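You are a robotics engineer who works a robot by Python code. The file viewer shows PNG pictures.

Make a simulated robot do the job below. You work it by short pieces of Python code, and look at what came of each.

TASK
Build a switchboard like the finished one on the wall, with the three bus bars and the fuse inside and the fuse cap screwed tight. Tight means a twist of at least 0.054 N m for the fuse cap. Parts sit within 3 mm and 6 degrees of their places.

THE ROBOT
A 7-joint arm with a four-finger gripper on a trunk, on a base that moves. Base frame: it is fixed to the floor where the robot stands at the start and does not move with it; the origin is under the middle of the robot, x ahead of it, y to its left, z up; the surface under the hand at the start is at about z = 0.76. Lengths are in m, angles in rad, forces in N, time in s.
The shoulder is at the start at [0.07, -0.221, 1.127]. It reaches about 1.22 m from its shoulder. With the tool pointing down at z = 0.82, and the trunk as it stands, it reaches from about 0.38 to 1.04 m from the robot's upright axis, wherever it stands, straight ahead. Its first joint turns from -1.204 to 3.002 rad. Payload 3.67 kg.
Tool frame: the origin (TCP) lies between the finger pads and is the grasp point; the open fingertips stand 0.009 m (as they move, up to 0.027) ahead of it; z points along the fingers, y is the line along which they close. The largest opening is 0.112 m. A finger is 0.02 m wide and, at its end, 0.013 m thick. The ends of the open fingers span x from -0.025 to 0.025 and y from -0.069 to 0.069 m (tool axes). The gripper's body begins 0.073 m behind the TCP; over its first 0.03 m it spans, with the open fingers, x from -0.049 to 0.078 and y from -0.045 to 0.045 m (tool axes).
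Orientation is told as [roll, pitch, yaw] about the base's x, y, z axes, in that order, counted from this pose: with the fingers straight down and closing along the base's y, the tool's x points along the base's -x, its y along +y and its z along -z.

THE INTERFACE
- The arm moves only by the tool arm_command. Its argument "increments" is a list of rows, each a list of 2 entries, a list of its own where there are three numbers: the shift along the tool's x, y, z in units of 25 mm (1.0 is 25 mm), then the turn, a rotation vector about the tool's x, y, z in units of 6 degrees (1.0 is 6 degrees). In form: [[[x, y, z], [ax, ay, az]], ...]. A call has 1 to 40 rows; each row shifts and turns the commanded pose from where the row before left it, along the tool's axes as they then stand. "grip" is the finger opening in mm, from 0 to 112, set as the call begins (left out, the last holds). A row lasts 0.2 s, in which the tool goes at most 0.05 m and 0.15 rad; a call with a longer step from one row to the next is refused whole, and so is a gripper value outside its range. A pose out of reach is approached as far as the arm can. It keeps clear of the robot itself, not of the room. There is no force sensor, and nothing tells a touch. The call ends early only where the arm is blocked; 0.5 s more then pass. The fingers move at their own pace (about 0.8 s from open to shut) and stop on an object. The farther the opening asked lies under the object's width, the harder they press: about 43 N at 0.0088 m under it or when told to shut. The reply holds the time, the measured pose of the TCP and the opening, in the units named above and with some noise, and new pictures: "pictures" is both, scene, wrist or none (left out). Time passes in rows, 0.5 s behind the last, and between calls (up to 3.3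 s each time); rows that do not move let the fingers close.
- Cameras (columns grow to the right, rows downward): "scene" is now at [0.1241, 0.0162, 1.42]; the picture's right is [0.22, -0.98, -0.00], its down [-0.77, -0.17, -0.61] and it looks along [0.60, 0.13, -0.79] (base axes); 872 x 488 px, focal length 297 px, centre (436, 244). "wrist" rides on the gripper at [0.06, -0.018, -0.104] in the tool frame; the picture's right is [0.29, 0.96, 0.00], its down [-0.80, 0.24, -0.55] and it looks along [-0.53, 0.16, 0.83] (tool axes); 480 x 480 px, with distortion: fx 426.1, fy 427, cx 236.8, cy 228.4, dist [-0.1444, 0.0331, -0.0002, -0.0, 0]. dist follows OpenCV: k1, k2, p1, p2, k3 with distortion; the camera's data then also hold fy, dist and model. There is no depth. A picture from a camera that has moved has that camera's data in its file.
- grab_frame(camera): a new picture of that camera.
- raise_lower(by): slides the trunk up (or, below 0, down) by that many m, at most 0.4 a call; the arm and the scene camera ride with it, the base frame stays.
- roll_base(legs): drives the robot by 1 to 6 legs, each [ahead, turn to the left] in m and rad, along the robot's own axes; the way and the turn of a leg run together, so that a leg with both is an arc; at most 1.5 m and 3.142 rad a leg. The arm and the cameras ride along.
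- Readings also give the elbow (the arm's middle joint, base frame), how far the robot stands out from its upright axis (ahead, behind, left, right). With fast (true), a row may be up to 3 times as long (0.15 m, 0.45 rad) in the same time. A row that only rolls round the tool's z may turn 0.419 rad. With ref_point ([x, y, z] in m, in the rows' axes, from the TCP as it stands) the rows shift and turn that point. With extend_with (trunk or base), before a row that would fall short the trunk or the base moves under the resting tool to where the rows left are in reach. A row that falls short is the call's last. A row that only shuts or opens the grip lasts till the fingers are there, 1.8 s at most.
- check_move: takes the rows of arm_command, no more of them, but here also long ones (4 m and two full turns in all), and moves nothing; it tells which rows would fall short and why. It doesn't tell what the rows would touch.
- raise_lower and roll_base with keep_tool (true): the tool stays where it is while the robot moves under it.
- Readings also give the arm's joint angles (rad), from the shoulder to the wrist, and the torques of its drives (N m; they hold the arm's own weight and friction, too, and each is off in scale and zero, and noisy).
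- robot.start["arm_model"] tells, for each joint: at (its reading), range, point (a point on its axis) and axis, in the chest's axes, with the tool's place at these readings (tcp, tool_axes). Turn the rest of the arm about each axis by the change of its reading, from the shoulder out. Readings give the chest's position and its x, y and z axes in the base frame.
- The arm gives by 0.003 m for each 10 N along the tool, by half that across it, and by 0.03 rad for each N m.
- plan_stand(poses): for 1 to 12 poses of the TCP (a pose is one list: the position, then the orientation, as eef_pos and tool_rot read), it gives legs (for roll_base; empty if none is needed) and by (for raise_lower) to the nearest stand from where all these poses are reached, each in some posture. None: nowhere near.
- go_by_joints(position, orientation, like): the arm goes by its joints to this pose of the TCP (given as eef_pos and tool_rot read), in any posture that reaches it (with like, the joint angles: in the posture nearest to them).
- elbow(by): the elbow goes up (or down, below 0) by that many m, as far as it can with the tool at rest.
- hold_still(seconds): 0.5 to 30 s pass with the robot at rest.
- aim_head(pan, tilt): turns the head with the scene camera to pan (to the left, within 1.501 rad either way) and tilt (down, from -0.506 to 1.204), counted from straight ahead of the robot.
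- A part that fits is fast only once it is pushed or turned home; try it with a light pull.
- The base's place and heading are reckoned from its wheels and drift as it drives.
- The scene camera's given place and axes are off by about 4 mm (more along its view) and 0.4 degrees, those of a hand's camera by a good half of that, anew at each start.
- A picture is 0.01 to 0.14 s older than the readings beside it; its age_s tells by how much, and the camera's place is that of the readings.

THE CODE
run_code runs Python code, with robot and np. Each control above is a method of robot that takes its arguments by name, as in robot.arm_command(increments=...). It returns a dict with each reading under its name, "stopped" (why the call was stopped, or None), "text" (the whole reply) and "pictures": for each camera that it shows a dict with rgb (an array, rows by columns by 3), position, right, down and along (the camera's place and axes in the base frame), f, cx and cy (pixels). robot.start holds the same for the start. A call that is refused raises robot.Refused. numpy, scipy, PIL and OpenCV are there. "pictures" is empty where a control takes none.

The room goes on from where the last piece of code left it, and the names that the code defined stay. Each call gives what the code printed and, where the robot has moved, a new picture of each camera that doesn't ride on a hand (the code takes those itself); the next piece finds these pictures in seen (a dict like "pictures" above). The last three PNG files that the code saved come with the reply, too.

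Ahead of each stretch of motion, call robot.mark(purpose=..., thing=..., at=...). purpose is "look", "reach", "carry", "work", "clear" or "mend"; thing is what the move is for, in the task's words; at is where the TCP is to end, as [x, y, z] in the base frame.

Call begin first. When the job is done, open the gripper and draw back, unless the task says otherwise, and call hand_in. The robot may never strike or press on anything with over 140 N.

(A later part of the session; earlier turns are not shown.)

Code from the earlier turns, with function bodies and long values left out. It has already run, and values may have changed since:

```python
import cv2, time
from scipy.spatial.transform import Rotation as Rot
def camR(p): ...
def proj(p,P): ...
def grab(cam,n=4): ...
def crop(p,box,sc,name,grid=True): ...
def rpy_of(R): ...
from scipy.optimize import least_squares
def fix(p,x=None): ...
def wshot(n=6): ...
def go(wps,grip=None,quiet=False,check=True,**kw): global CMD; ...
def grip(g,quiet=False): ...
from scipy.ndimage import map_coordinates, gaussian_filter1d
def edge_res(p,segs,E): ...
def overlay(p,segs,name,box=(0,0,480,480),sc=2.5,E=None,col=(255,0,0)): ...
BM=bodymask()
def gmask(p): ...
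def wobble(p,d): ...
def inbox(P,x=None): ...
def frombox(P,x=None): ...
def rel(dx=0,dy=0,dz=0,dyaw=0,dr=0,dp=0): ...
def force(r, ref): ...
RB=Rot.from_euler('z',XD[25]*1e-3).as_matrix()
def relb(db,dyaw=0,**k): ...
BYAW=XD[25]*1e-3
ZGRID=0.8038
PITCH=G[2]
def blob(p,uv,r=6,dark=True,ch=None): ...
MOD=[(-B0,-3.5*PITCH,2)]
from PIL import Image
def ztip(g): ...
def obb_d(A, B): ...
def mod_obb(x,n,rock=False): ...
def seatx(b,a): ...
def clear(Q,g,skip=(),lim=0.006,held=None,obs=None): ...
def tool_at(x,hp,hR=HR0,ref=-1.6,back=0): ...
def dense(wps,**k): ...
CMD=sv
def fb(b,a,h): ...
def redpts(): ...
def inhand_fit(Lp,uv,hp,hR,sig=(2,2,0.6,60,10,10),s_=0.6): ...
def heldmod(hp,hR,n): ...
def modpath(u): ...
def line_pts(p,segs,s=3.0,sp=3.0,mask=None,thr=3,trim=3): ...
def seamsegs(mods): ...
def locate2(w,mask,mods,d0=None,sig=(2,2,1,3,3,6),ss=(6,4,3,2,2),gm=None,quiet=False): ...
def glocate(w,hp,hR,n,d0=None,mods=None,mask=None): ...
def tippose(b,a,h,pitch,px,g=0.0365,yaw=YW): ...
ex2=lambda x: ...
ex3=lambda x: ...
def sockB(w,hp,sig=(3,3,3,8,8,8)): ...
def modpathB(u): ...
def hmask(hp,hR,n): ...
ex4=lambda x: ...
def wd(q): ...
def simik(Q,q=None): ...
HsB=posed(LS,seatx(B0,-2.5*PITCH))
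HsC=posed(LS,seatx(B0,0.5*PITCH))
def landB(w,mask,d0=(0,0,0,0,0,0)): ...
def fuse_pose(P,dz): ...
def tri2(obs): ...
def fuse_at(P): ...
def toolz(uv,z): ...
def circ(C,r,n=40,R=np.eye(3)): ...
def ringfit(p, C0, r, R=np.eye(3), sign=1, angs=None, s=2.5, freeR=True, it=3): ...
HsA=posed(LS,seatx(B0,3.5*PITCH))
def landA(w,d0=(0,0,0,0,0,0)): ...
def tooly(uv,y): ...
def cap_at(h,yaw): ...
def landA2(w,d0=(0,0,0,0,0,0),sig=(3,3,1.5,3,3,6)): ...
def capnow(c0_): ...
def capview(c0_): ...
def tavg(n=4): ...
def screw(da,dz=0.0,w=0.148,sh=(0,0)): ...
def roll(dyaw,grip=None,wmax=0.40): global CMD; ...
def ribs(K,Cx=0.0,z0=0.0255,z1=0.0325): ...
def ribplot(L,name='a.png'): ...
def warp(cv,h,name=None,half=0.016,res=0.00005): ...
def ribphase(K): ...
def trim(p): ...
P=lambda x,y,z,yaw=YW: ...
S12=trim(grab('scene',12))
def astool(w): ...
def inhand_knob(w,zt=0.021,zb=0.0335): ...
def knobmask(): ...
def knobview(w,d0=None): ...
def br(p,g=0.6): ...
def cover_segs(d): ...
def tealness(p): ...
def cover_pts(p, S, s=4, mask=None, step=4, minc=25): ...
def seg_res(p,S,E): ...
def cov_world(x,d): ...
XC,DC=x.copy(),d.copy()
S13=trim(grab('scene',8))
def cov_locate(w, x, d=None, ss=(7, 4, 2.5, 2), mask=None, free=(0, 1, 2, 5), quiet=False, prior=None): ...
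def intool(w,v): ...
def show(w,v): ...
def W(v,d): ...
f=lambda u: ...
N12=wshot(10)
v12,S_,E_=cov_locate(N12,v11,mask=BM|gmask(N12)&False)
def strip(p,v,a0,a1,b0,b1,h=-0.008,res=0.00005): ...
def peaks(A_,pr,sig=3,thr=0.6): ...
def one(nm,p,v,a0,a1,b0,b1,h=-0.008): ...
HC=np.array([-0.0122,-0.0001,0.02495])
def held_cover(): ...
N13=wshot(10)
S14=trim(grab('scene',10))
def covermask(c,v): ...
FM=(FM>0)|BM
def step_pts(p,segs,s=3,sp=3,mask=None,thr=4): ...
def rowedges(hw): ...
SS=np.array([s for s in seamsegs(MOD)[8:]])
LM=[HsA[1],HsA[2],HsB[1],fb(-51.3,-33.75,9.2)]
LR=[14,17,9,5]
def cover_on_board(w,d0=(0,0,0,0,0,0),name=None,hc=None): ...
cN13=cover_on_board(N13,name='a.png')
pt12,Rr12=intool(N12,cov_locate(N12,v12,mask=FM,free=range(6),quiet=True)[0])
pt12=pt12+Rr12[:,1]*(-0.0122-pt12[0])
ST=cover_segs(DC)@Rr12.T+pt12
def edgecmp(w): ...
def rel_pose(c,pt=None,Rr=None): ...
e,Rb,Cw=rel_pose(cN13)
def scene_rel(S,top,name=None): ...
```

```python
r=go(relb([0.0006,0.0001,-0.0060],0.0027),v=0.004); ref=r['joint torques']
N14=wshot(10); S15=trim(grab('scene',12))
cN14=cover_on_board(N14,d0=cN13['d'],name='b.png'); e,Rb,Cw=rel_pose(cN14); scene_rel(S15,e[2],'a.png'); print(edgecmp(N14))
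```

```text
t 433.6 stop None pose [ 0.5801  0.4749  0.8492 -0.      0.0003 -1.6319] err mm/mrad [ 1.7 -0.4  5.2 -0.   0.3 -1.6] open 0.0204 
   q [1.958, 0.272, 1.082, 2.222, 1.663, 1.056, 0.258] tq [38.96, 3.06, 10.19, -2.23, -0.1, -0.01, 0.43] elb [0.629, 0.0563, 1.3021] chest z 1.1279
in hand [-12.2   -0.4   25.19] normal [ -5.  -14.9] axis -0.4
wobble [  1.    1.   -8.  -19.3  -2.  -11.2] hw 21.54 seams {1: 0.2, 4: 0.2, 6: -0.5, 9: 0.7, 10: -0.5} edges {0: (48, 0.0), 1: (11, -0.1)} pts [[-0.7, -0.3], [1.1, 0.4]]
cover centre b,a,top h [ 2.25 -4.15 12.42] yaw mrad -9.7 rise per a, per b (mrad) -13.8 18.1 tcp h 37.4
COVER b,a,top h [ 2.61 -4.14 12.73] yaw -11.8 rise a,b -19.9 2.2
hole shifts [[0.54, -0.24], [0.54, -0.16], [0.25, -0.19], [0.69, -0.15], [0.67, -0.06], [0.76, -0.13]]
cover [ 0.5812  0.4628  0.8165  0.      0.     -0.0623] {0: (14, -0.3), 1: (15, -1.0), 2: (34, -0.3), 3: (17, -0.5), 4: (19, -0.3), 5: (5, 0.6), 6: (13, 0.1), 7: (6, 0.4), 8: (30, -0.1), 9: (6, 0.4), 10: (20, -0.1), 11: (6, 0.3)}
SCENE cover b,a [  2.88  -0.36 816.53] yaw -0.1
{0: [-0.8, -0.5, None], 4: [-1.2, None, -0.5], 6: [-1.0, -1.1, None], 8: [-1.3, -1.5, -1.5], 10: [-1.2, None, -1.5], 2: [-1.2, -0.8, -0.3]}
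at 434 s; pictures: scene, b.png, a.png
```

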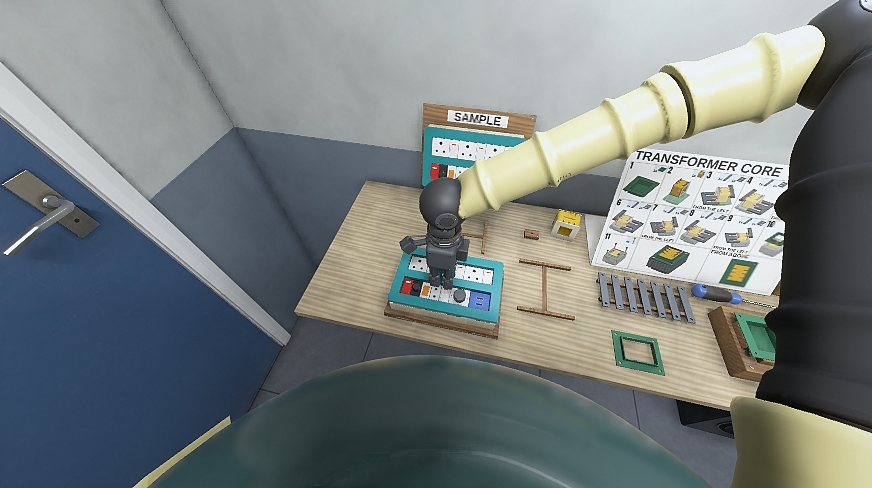

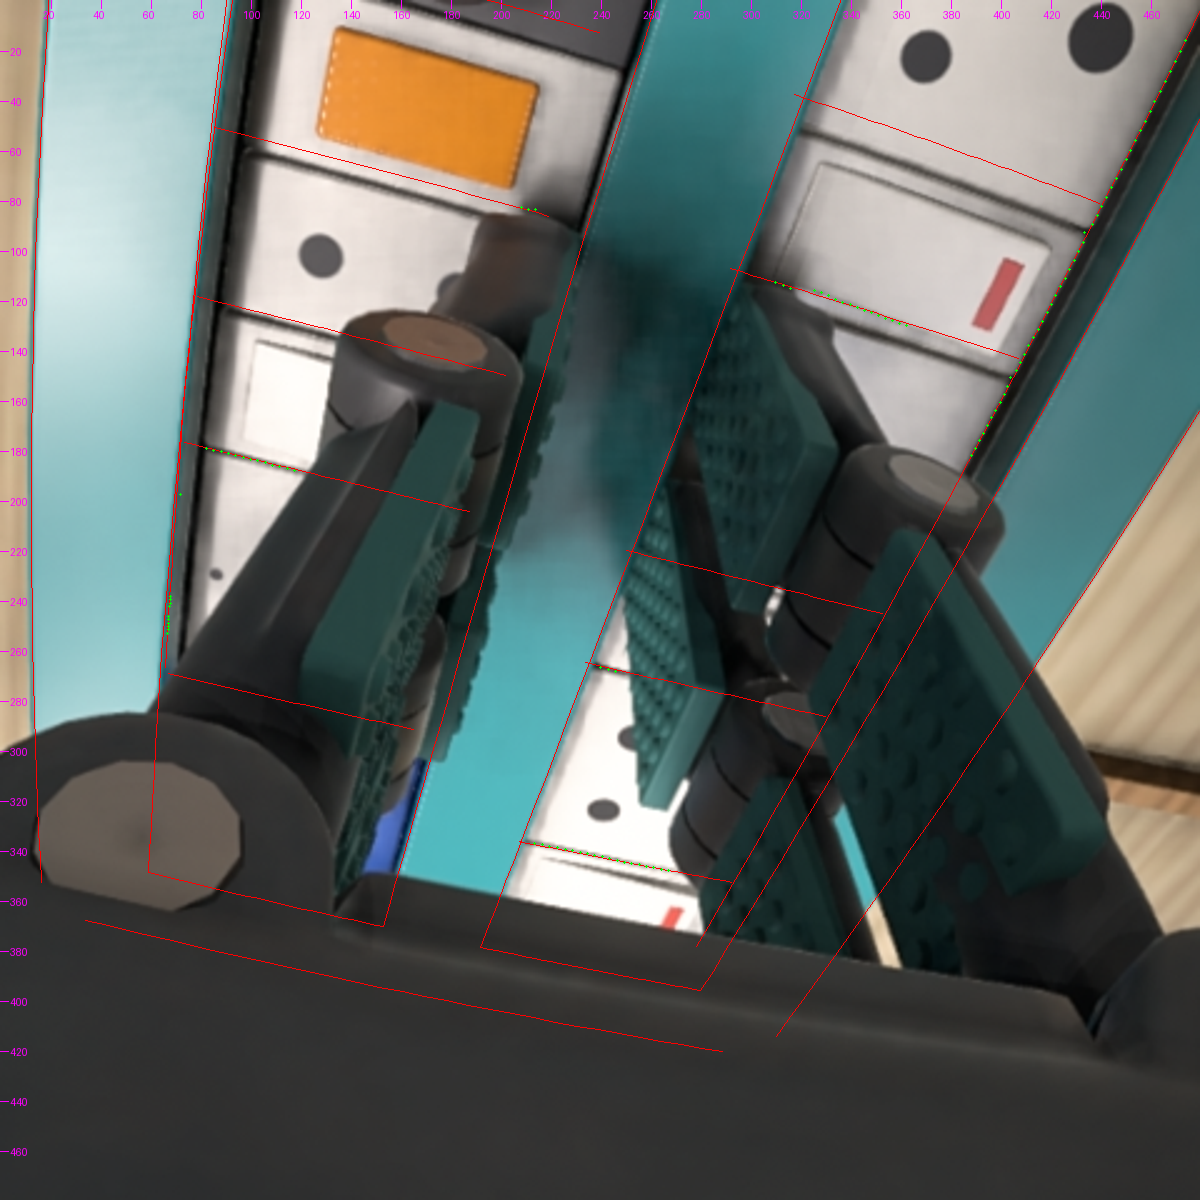

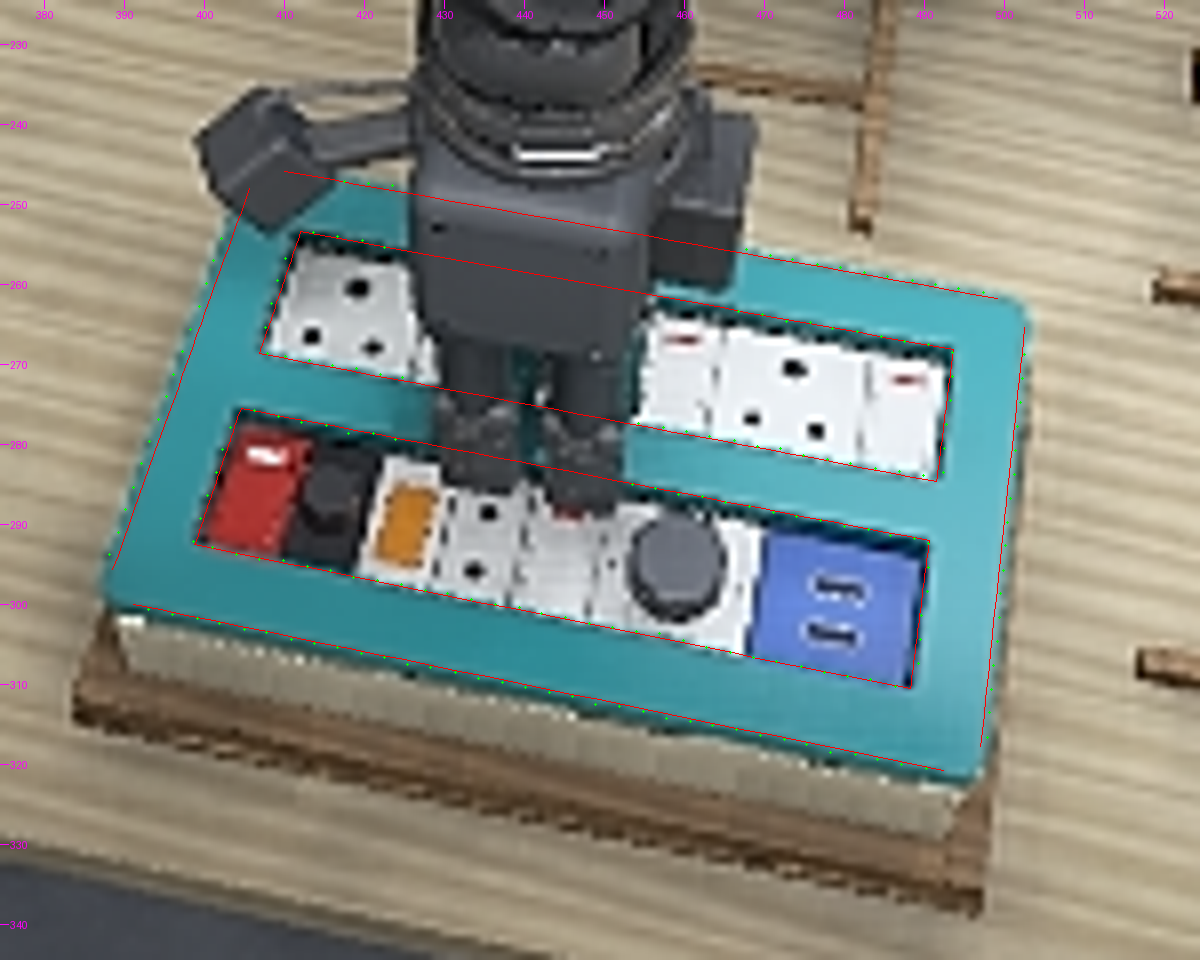

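```python
def d_from(w,t,R):
    p=fix(w); rv=Rot.from_matrix(R@p['R'].T).as_rotvec(); q=wobble(p,np.r_[0,0,0,rv*1e3]); return np.r_[(t-q['t'])*1e3,rv*1e3]
def next_d(w,c,db,dyaw=0): return d_from(w,c['t']+RB@np.array(db),Rot.from_euler('z',dyaw).as_matrix()@c['R'])
d0=next_d(N14,cN13,[0.0006,0.0001,-0.006],0.0027); print(d0)
cN14=cover_on_board(N14,d0=d0,name='b.png'); e,Rb,Cw=rel_pose(cN14); scene_rel(S15,e[2])
Sb=cover_segs(DC)@(cN14['R']@Rr12).T+Cw
crop(br(N14),(60,0,130,270),5,'a.png'); crop(br(N14),(370,0,480,200),6,'c.png')
```

```text
[ 0.4881  1.5375 -1.6629 -3.0603  6.456   0.5546]
in hand [-12.2   -0.4   25.19] normal [ -5.  -14.9] axis -0.4
wobble [ 0.7  1.6 -2.4 -4.8  5.5 -1.4] hw 21.76 seams {1: -0.2, 2: 0.2, 3: 0.0, 4: -0.0, 6: 0.0, 7: -0.3, 9: -0.3, 10: -0.0} edges {0: (50, 0.0), 1: (145, 0.1)} pts [[-0.1, 0.2], [0.1, -0.2], [0.1, 0.1]]
cover centre b,a,top h [-0.   -0.04 17.86] yaw mrad 0.1 rise per a, per b (mrad) 0.2 9.6 tcp h 43.0
COVER b,a,top h [ 0.36 -0.04 18.17] yaw -2.0 rise a,b -6.0 -6.3
hole shifts [[0.54, -0.24], [0.54, -0.16], [0.25, -0.19], [0.69, -0.15], [0.67, -0.06], [0.76, -0.13]]
cover [ 0.5783  0.4628  0.822   0.      0.     -0.0628] {0: (14, -0.0), 1: (15, -0.4), 2: (34, -0.1), 3: (17, -0.2), 4: (19, -0.2), 5: (5, 0.0), 6: (12, -0.2), 7: (6, 0.2), 8: (30, -0.2), 9: (6, -0.1), 10: (20, -0.2), 11: (7, 0.0)}
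SCENE cover b,a [ -0.03  -0.52 821.97] yaw -0.6
at 434 s; pictures: b.png, a.png, c.png
```

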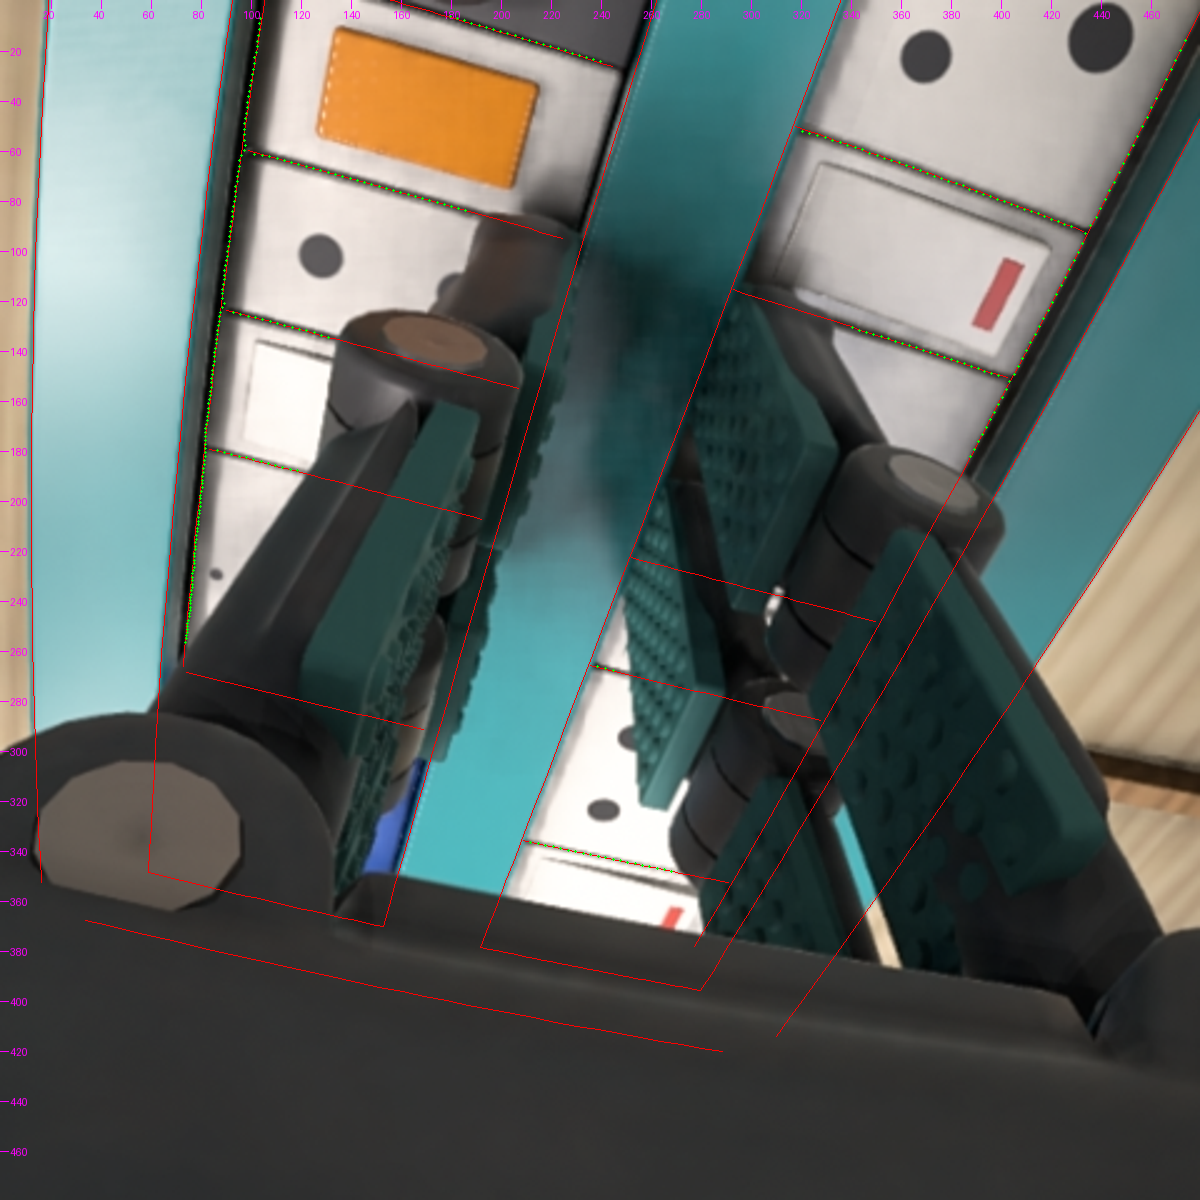

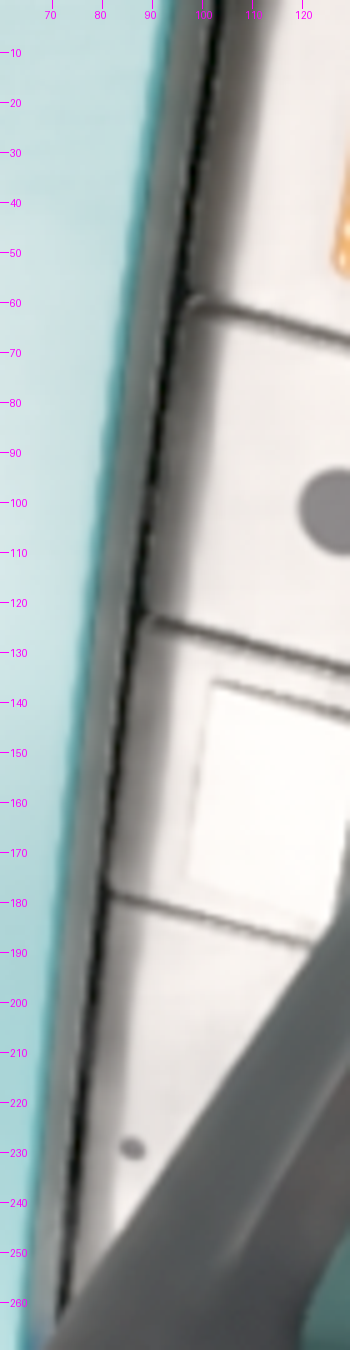

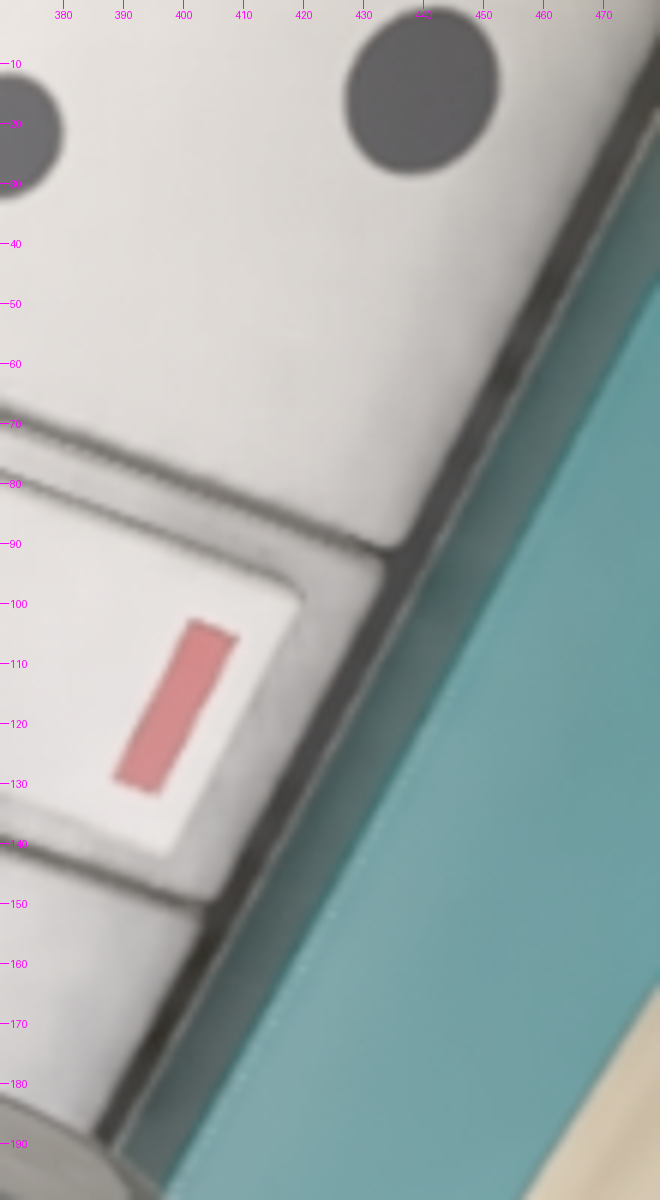

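```python
db=[-0.00015,0.0002,-0.0022]
r=go(relb(db,0.0007),v=0.002); print('force',force(r,ref))
N15=wshot(10); S16=trim(grab('scene',12))
cN15=cover_on_board(N15,d0=next_d(N15,cN14,db,0.0007),name='b.png'); e,Rb,Cw=rel_pose(cN15); scene_rel(S16,e[2],'a.png'); print(edgecmp(N15))
```

```text
t 434.4 stop None pose [ 0.5807  0.4759  0.846  -0.0012  0.0004 -1.6321] err mm/mrad [ 2.4  0.3  4.2 -1.2  0.4 -2.5] open 0.0204 
   q [1.955, 0.271, 1.08, 2.22, 1.662, 1.052, 0.26] tq [37.48, 2.56, 10.3, -2.98, -0.17, 0.15, 0.39] elb [0.624, 0.057, 1.3035] chest z 1.128
force [-1.13 -1.52  1.65  0.41 -0.16 -0.04]
in hand [-12.2   -0.37  25.17] normal [ -4.5 -14.2] axis -0.8
wobble [-0.7  0.2 -0.8 -1.4  2.4 -1.2] hw 21.79 seams {1: -0.0, 2: 0.2, 3: -0.0, 4: 0.2, 6: 0.2, 7: -0.5, 9: -0.2, 10: 0.0} edges {0: (48, 0.0), 1: (145, -0.1)} pts [[0.2, 0.5], [0.5, -0.2], [-0.8, -0.1]]
cover centre b,a,top h [-0.14  0.24 16.24] yaw mrad 0.5 rise per a, per b (mrad) 3.4 10.6 tcp h 41.4
COVER b,a,top h [ 0.2   0.24 16.53] yaw -2.0 rise a,b -2.3 -4.7
hole shifts [[0.57, -0.22], [0.5, -0.15], [0.25, -0.18], [0.7, -0.14], [0.72, -0.03], [0.77, -0.09]]
cover [ 0.5782  0.463   0.8203  0.      0.     -0.063 ] {0: (14, 0.0), 1: (15, -0.5), 2: (34, -0.1), 3: (17, -0.2), 4: (19, -0.2), 5: (5, -0.1), 6: (12, -0.2), 7: (6, -0.0), 8: (30, -0.2), 9: (6, -0.2), 10: (20, -0.1), 11: (7, 0.2)}
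SCENE cover b,a [ -0.07  -0.26 820.33] yaw -0.8
{0: [-0.8, -0.5, None], 4: [-1.2, None, -0.5], 6: [-0.9, -1.0, None], 8: [-1.3, -1.5, -1.5], 10: [-1.4, None, -1.3], 2: [-1.3, -0.9, -0.3]}
at 434 s; pictures: scene, b.png, a.png
```

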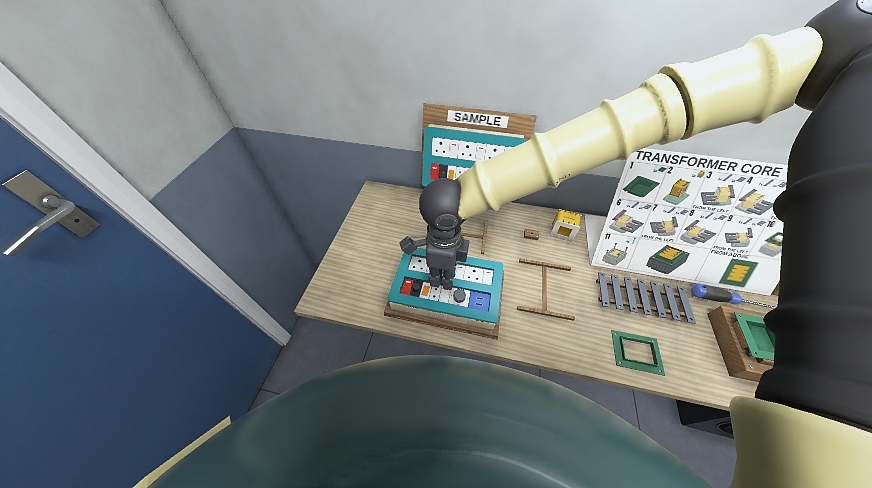

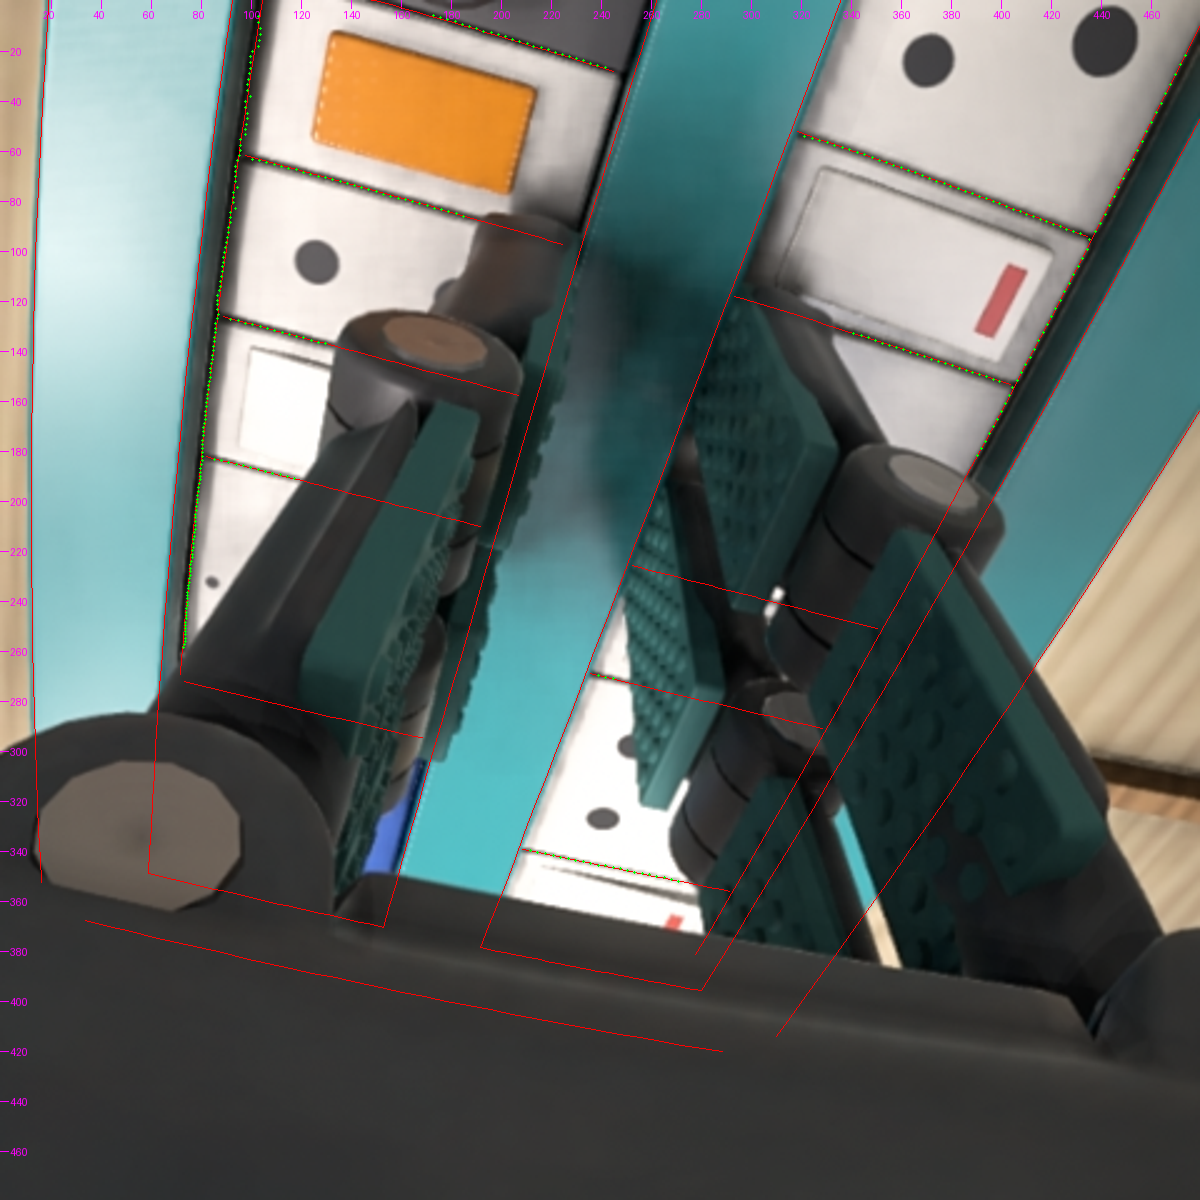

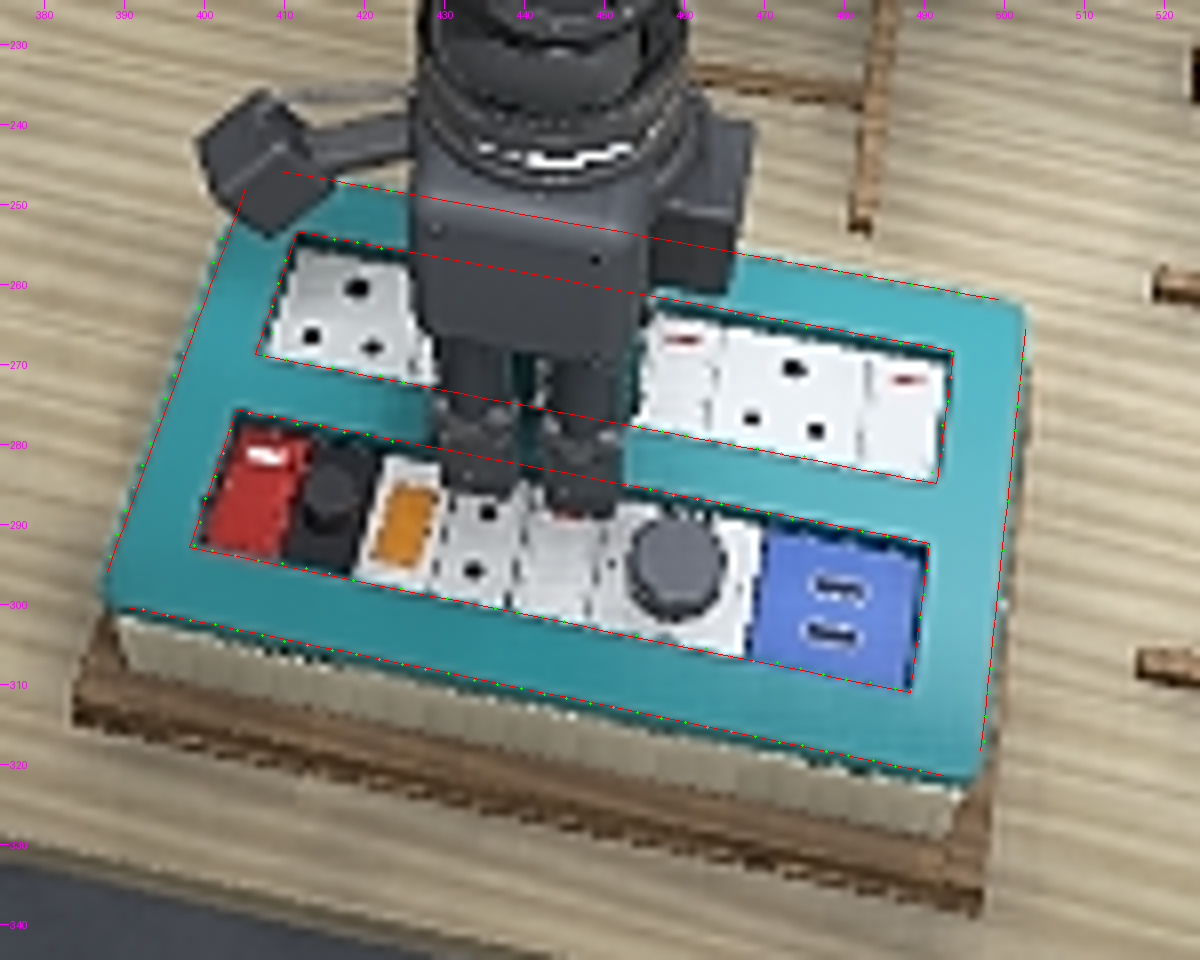

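```python
r=grip(25)
N16=wshot(10); S17=trim(grab('scene',12))
Image.fromarray(N16['rgb']).resize((1200,1200),Image.BICUBIC).save('b.png')
scene_rel(S17,8.0,'a.png')
```

```text
t 435.2 stop None pose [ 0.5807  0.4769  0.8462 -0.0014 -0.0012 -1.6314] err mm/mrad [ 2.5  1.4  4.4 -1.4 -1.2 -1.8] open 0.0247 
   q [1.955, 0.269, 1.082, 2.218, 1.663, 1.054, 0.26] tq [37.94, 3.75, 9.78, -2.44, -0.05, 0.08, 0.39] elb [0.6288, 0.0528, 1.303] chest z 1.1279
hole shifts [[0.54, -0.22], [0.5, -0.12], [0.24, -0.16], [0.67, -0.06], [0.66, -0.06], [0.72, -0.12]]
cover [ 0.5784  0.4634  0.8118  0.      0.     -0.0611] {0: (15, 0.1), 1: (15, -0.3), 2: (33, -0.2), 3: (17, -0.2), 4: (19, -0.5), 5: (6, -0.3), 6: (13, -0.1), 7: (6, -0.2), 8: (30, -0.3), 9: (6, 0.3), 10: (18, -0.1), 11: (6, 0.4)}
SCENE cover b,a [  0.03   0.13 811.8 ] yaw 1.1
at 435 s; pictures: scene, b.png, a.png
```

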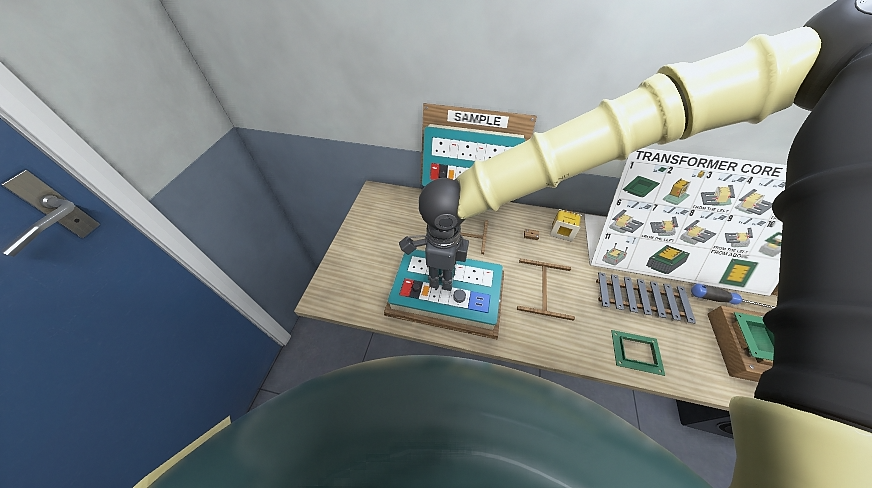

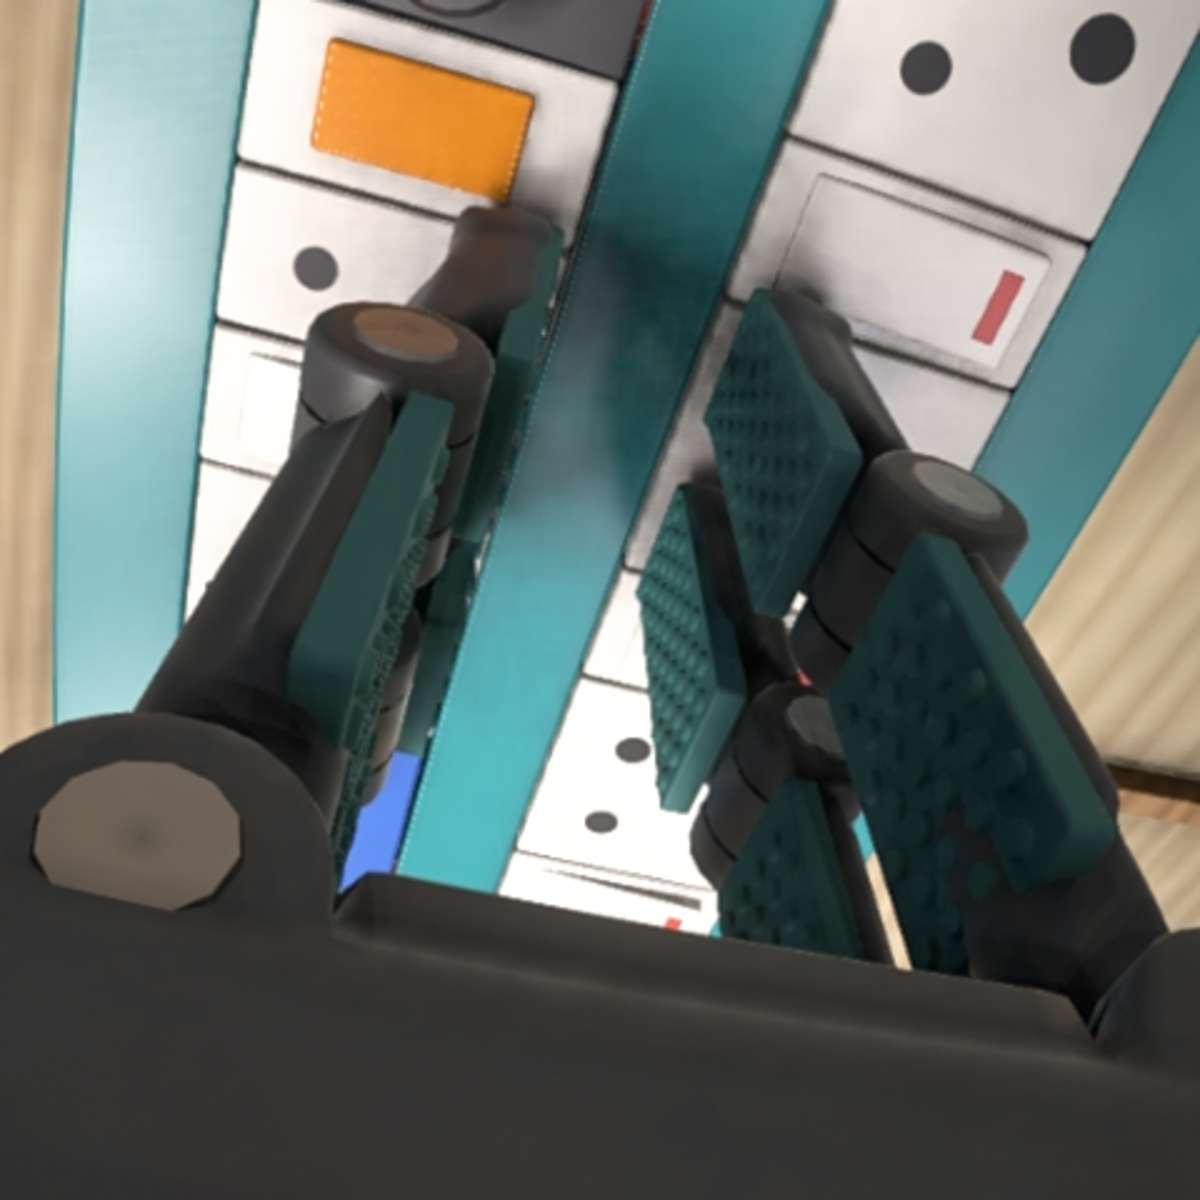

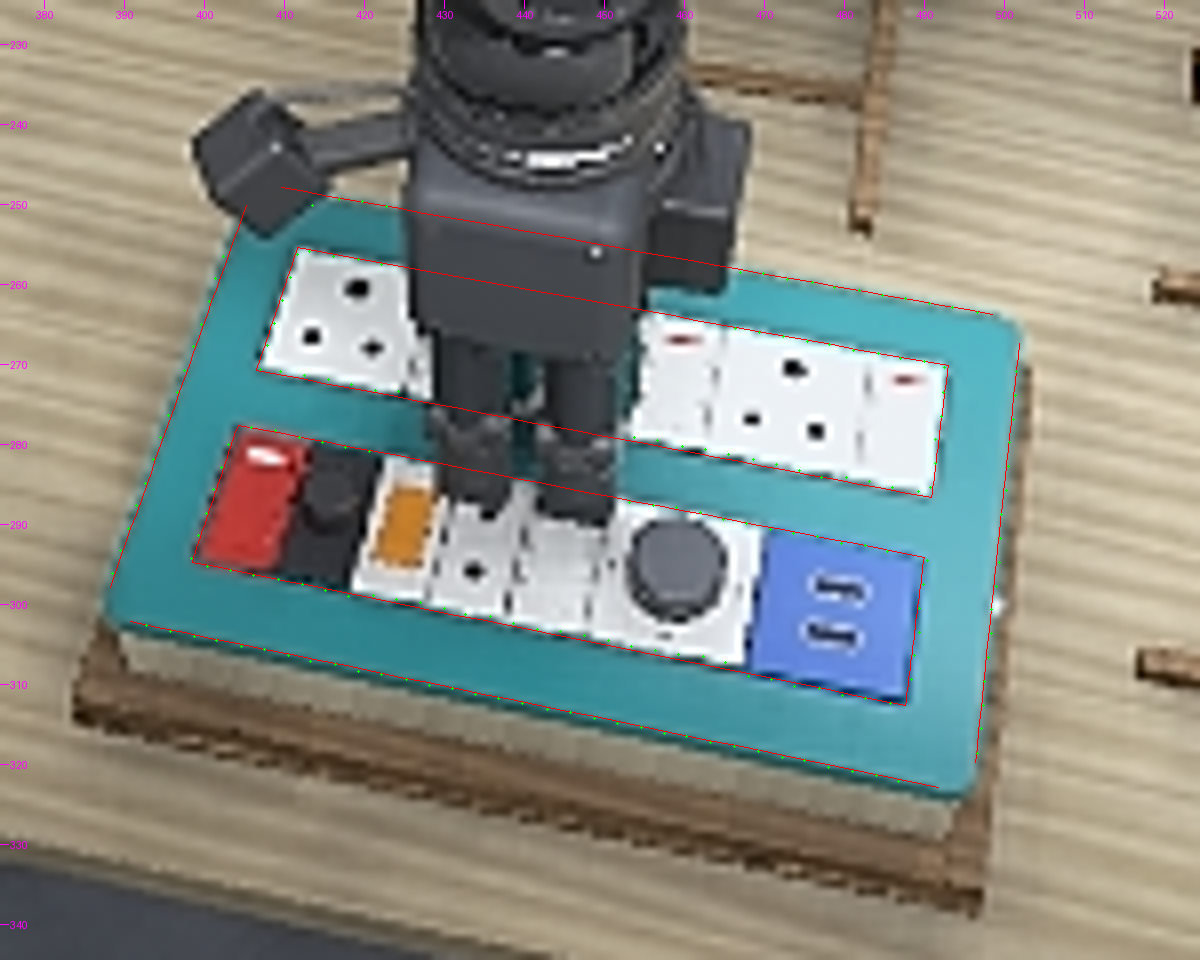

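```python
def board_only(w,d0,name=None,fm=None):
    p=fix(w); d=np.array(d0,float); sig=np.array([2,2,1.5,3,3,6]); fm=gmask(w) if fm is None else fm
    LMa=list(np.r_[HsA,HsC,HsB]); 
    for s_ in(3,2,2):
        c=wobble(p,d); E2=line_pts(c,SS,s_,mask=fm); uv=[]
        for i,X in enumerate(LMa):
            cc=(X-c['position'])@camR(c); x=proj(c,X); rr=int((0.0043 if i%3==2 else 0.0034)*426/cc[2]+4)
            if np.hypot(cc[0],cc[1])/cc[2]<0.9 and x.min()>rr+2 and x.max()<477-rr:
                a=np.linspace(0,6.28,16); ring=x+rr*np.c_[np.cos(a),np.sin(a)]
                if c['rgb'][ring[:,1].astype(int),ring[:,0].astype(int)].min()>95: uv.append((X,blob(c,x,rr)))
        def f(u):
            c=wobble(p,u); return np.r_[edge_res(c,SS,E2)/1.0,np.ravel([(proj(c,X)-x)/0.3 for X,x in uv]),u/sig]
        d=least_squares(f,d,loss='soft_l1').x
    c=wobble(p,d); c['d']=d; r2=edge_res(c,SS,E2)
    print('wobble',d.round(1),'seams',{int(k):round(float(np.median(r2[E2[:,0]==k])),1) for k in np.unique(E2[:,0])},'pts',[(proj(c,X)-x).round(1).tolist() for X,x in uv],'tcp',(inbox(c['t'])*1e3-[0,0,ZGRID*1e3]).round(1),rpy_of(c['R']).round(4))
    if name: overlay(c,np.r_[SS,cov_world(np.r_[fb(0,0,8),BYAW],DC)],name,E=E2)
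    return c
cN16=board_only(N16,next_d(N16,cN15,[0,0.0005,0]),fm=cv2.dilate(FM.astype(np.uint8),np.ones((17,17)))>0)
print(inbox(CMD[:3])*1e3)
robot.mark(purpose='work',thing='cover plate',at=fb(33.5,4,35.7).round(4).tolist())
db=[0.0333,-0.008,-0.0028]
wps=[relb([0,0,0.006])]
r=go(wps,v=0.008,quiet=True)
r=go([relb([0.0333,-0.004,0]),relb([0.0333,-0.008,-0.0088])],grip=53.7,v=0.018,blend=0.006); ref=r['joint torques']
N17=wshot(8); cN17=board_only(N17,next_d(N17,cN16,db),'b.png')
```

```text
wobble [-0.8  0.1 -1.4 -1.8  1.2 -0.2] seams {1: -0.3, 2: 0.0, 3: -0.0, 4: 0.0, 6: 0.2, 7: -0.3, 9: -0.2, 10: -0.2} pts [[0.0, 0.2], [-0.1, -0.3]] tcp [ 0.5 13.3 41.1] [-0.0024 -0.0031 -1.6316]
[ -0.85  12.2  841.8 ]
t 437.1 stop None pose [ 0.6134  0.466   0.8438 -0.0028  0.001  -1.633 ] err mm/mrad [ 2.4  0.5  4.8 -2.8  1.  -3.4] open 0.0537 
   q [1.948, 0.297, 1.066, 2.166, 1.681, 1.058, 0.175] tq [39.07, 2.61, 9.79, -2.55, -0.07, 0.0, 0.43] elb [0.623, 0.0454, 1.2975] chest z 1.1279
wobble [-1.   0.1 -0.8  1.1  0.8  0.8] seams {0: 0.8, 1: -0.2, 2: -0.0, 3: 0.0, 4: -0.0, 5: 0.0, 6: 0.0, 9: 0.0, 10: -0.0} pts [[-0.1, -0.4], [0.0, -0.0], [0.1, -0.0], [0.0, -0.7], [0.0, -0.3], [0.4, -0.3]] tcp [33.6  5.2 39.2] [-0.0037  0.0021 -1.6321]
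at 437 s; pictures: scene, b.png
```

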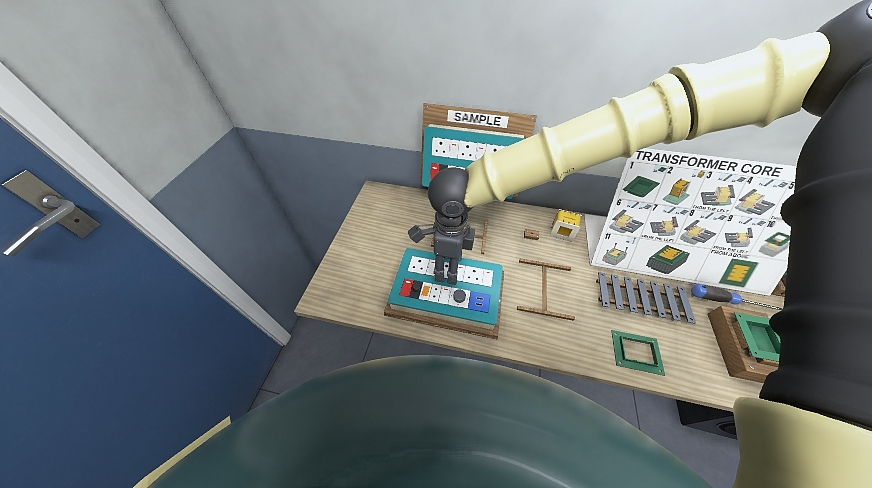

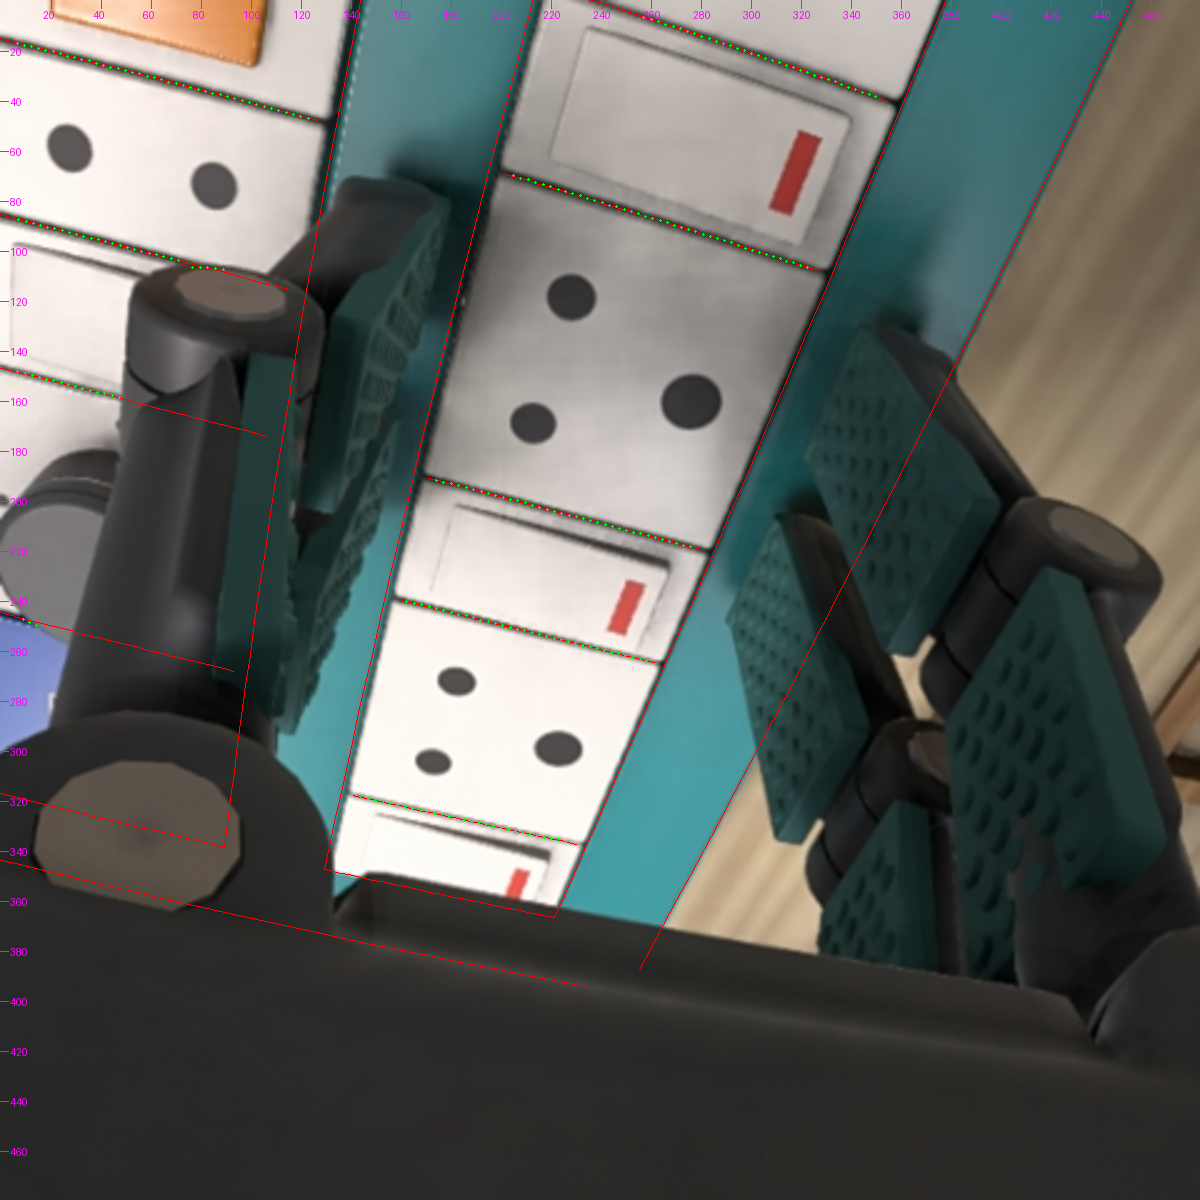

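```python
C17=CMD.copy()
r=go(rel(0,0,-0.0170),v=0.006); print('force',force(r,ref))
N18=wshot(8); S18=trim(grab('scene',12)); cN18=board_only(N18,next_d(N18,cN17,[0,0,-0.0035]),'b.png'); scene_rel(S18,8.0,'a.png')
```

```text
t 438.3 stop None pose [ 0.6117  0.465   0.8396  0.001  -0.0001 -1.6333] err mm/mrad [ 0.8 -0.5 17.6  1.  -0.1 -3.7] open 0.0551 
   q [1.943, 0.297, 1.066, 2.166, 1.67, 1.061, 0.178] tq [23.37, -3.21, -0.64, -2.03, -0.51, -1.36, 0.43] elb [0.6271, 0.0424, 1.2947] chest z 1.1259
force [-1.62 -7.58 34.88  0.25 -0.01 -0.  ]
wobble [-0.5 -0.2 -1.   2.6  0.5  1. ] seams {0: 1.0, 1: -0.2, 2: 0.0, 3: 0.0, 4: 0.0, 5: 0.0, 6: 0.0, 9: -0.0, 10: -0.0} pts [[-0.1, -0.5], [-0.0, 0.0], [0.2, -0.0], [0.0, -0.7], [0.0, -0.3], [0.4, -0.3]] tcp [32.7  4.1 34.8] [ 0.0004  0.0025 -1.6323]
hole shifts [[0.68, -0.25], [0.33, -0.17], [0.44, -0.18], [0.86, -0.17], [0.76, -0.12], [0.72, -0.27]]
cover [ 0.5781  0.4632  0.8118  0.      0.     -0.0611] {0: (19, 0.1), 1: (17, -0.3), 2: (34, -0.2), 3: (17, -0.3), 4: (20, -0.5), 5: (6, -0.1), 6: (18, -0.1), 7: (6, -0.4), 8: (30, -0.5), 9: (6, 0.2), 10: (20, -0.1), 11: (6, 0.4)}
SCENE cover b,a [ -0.22  -0.07 811.8 ] yaw 1.1
at 438 s; pictures: scene, b.png, a.png
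```

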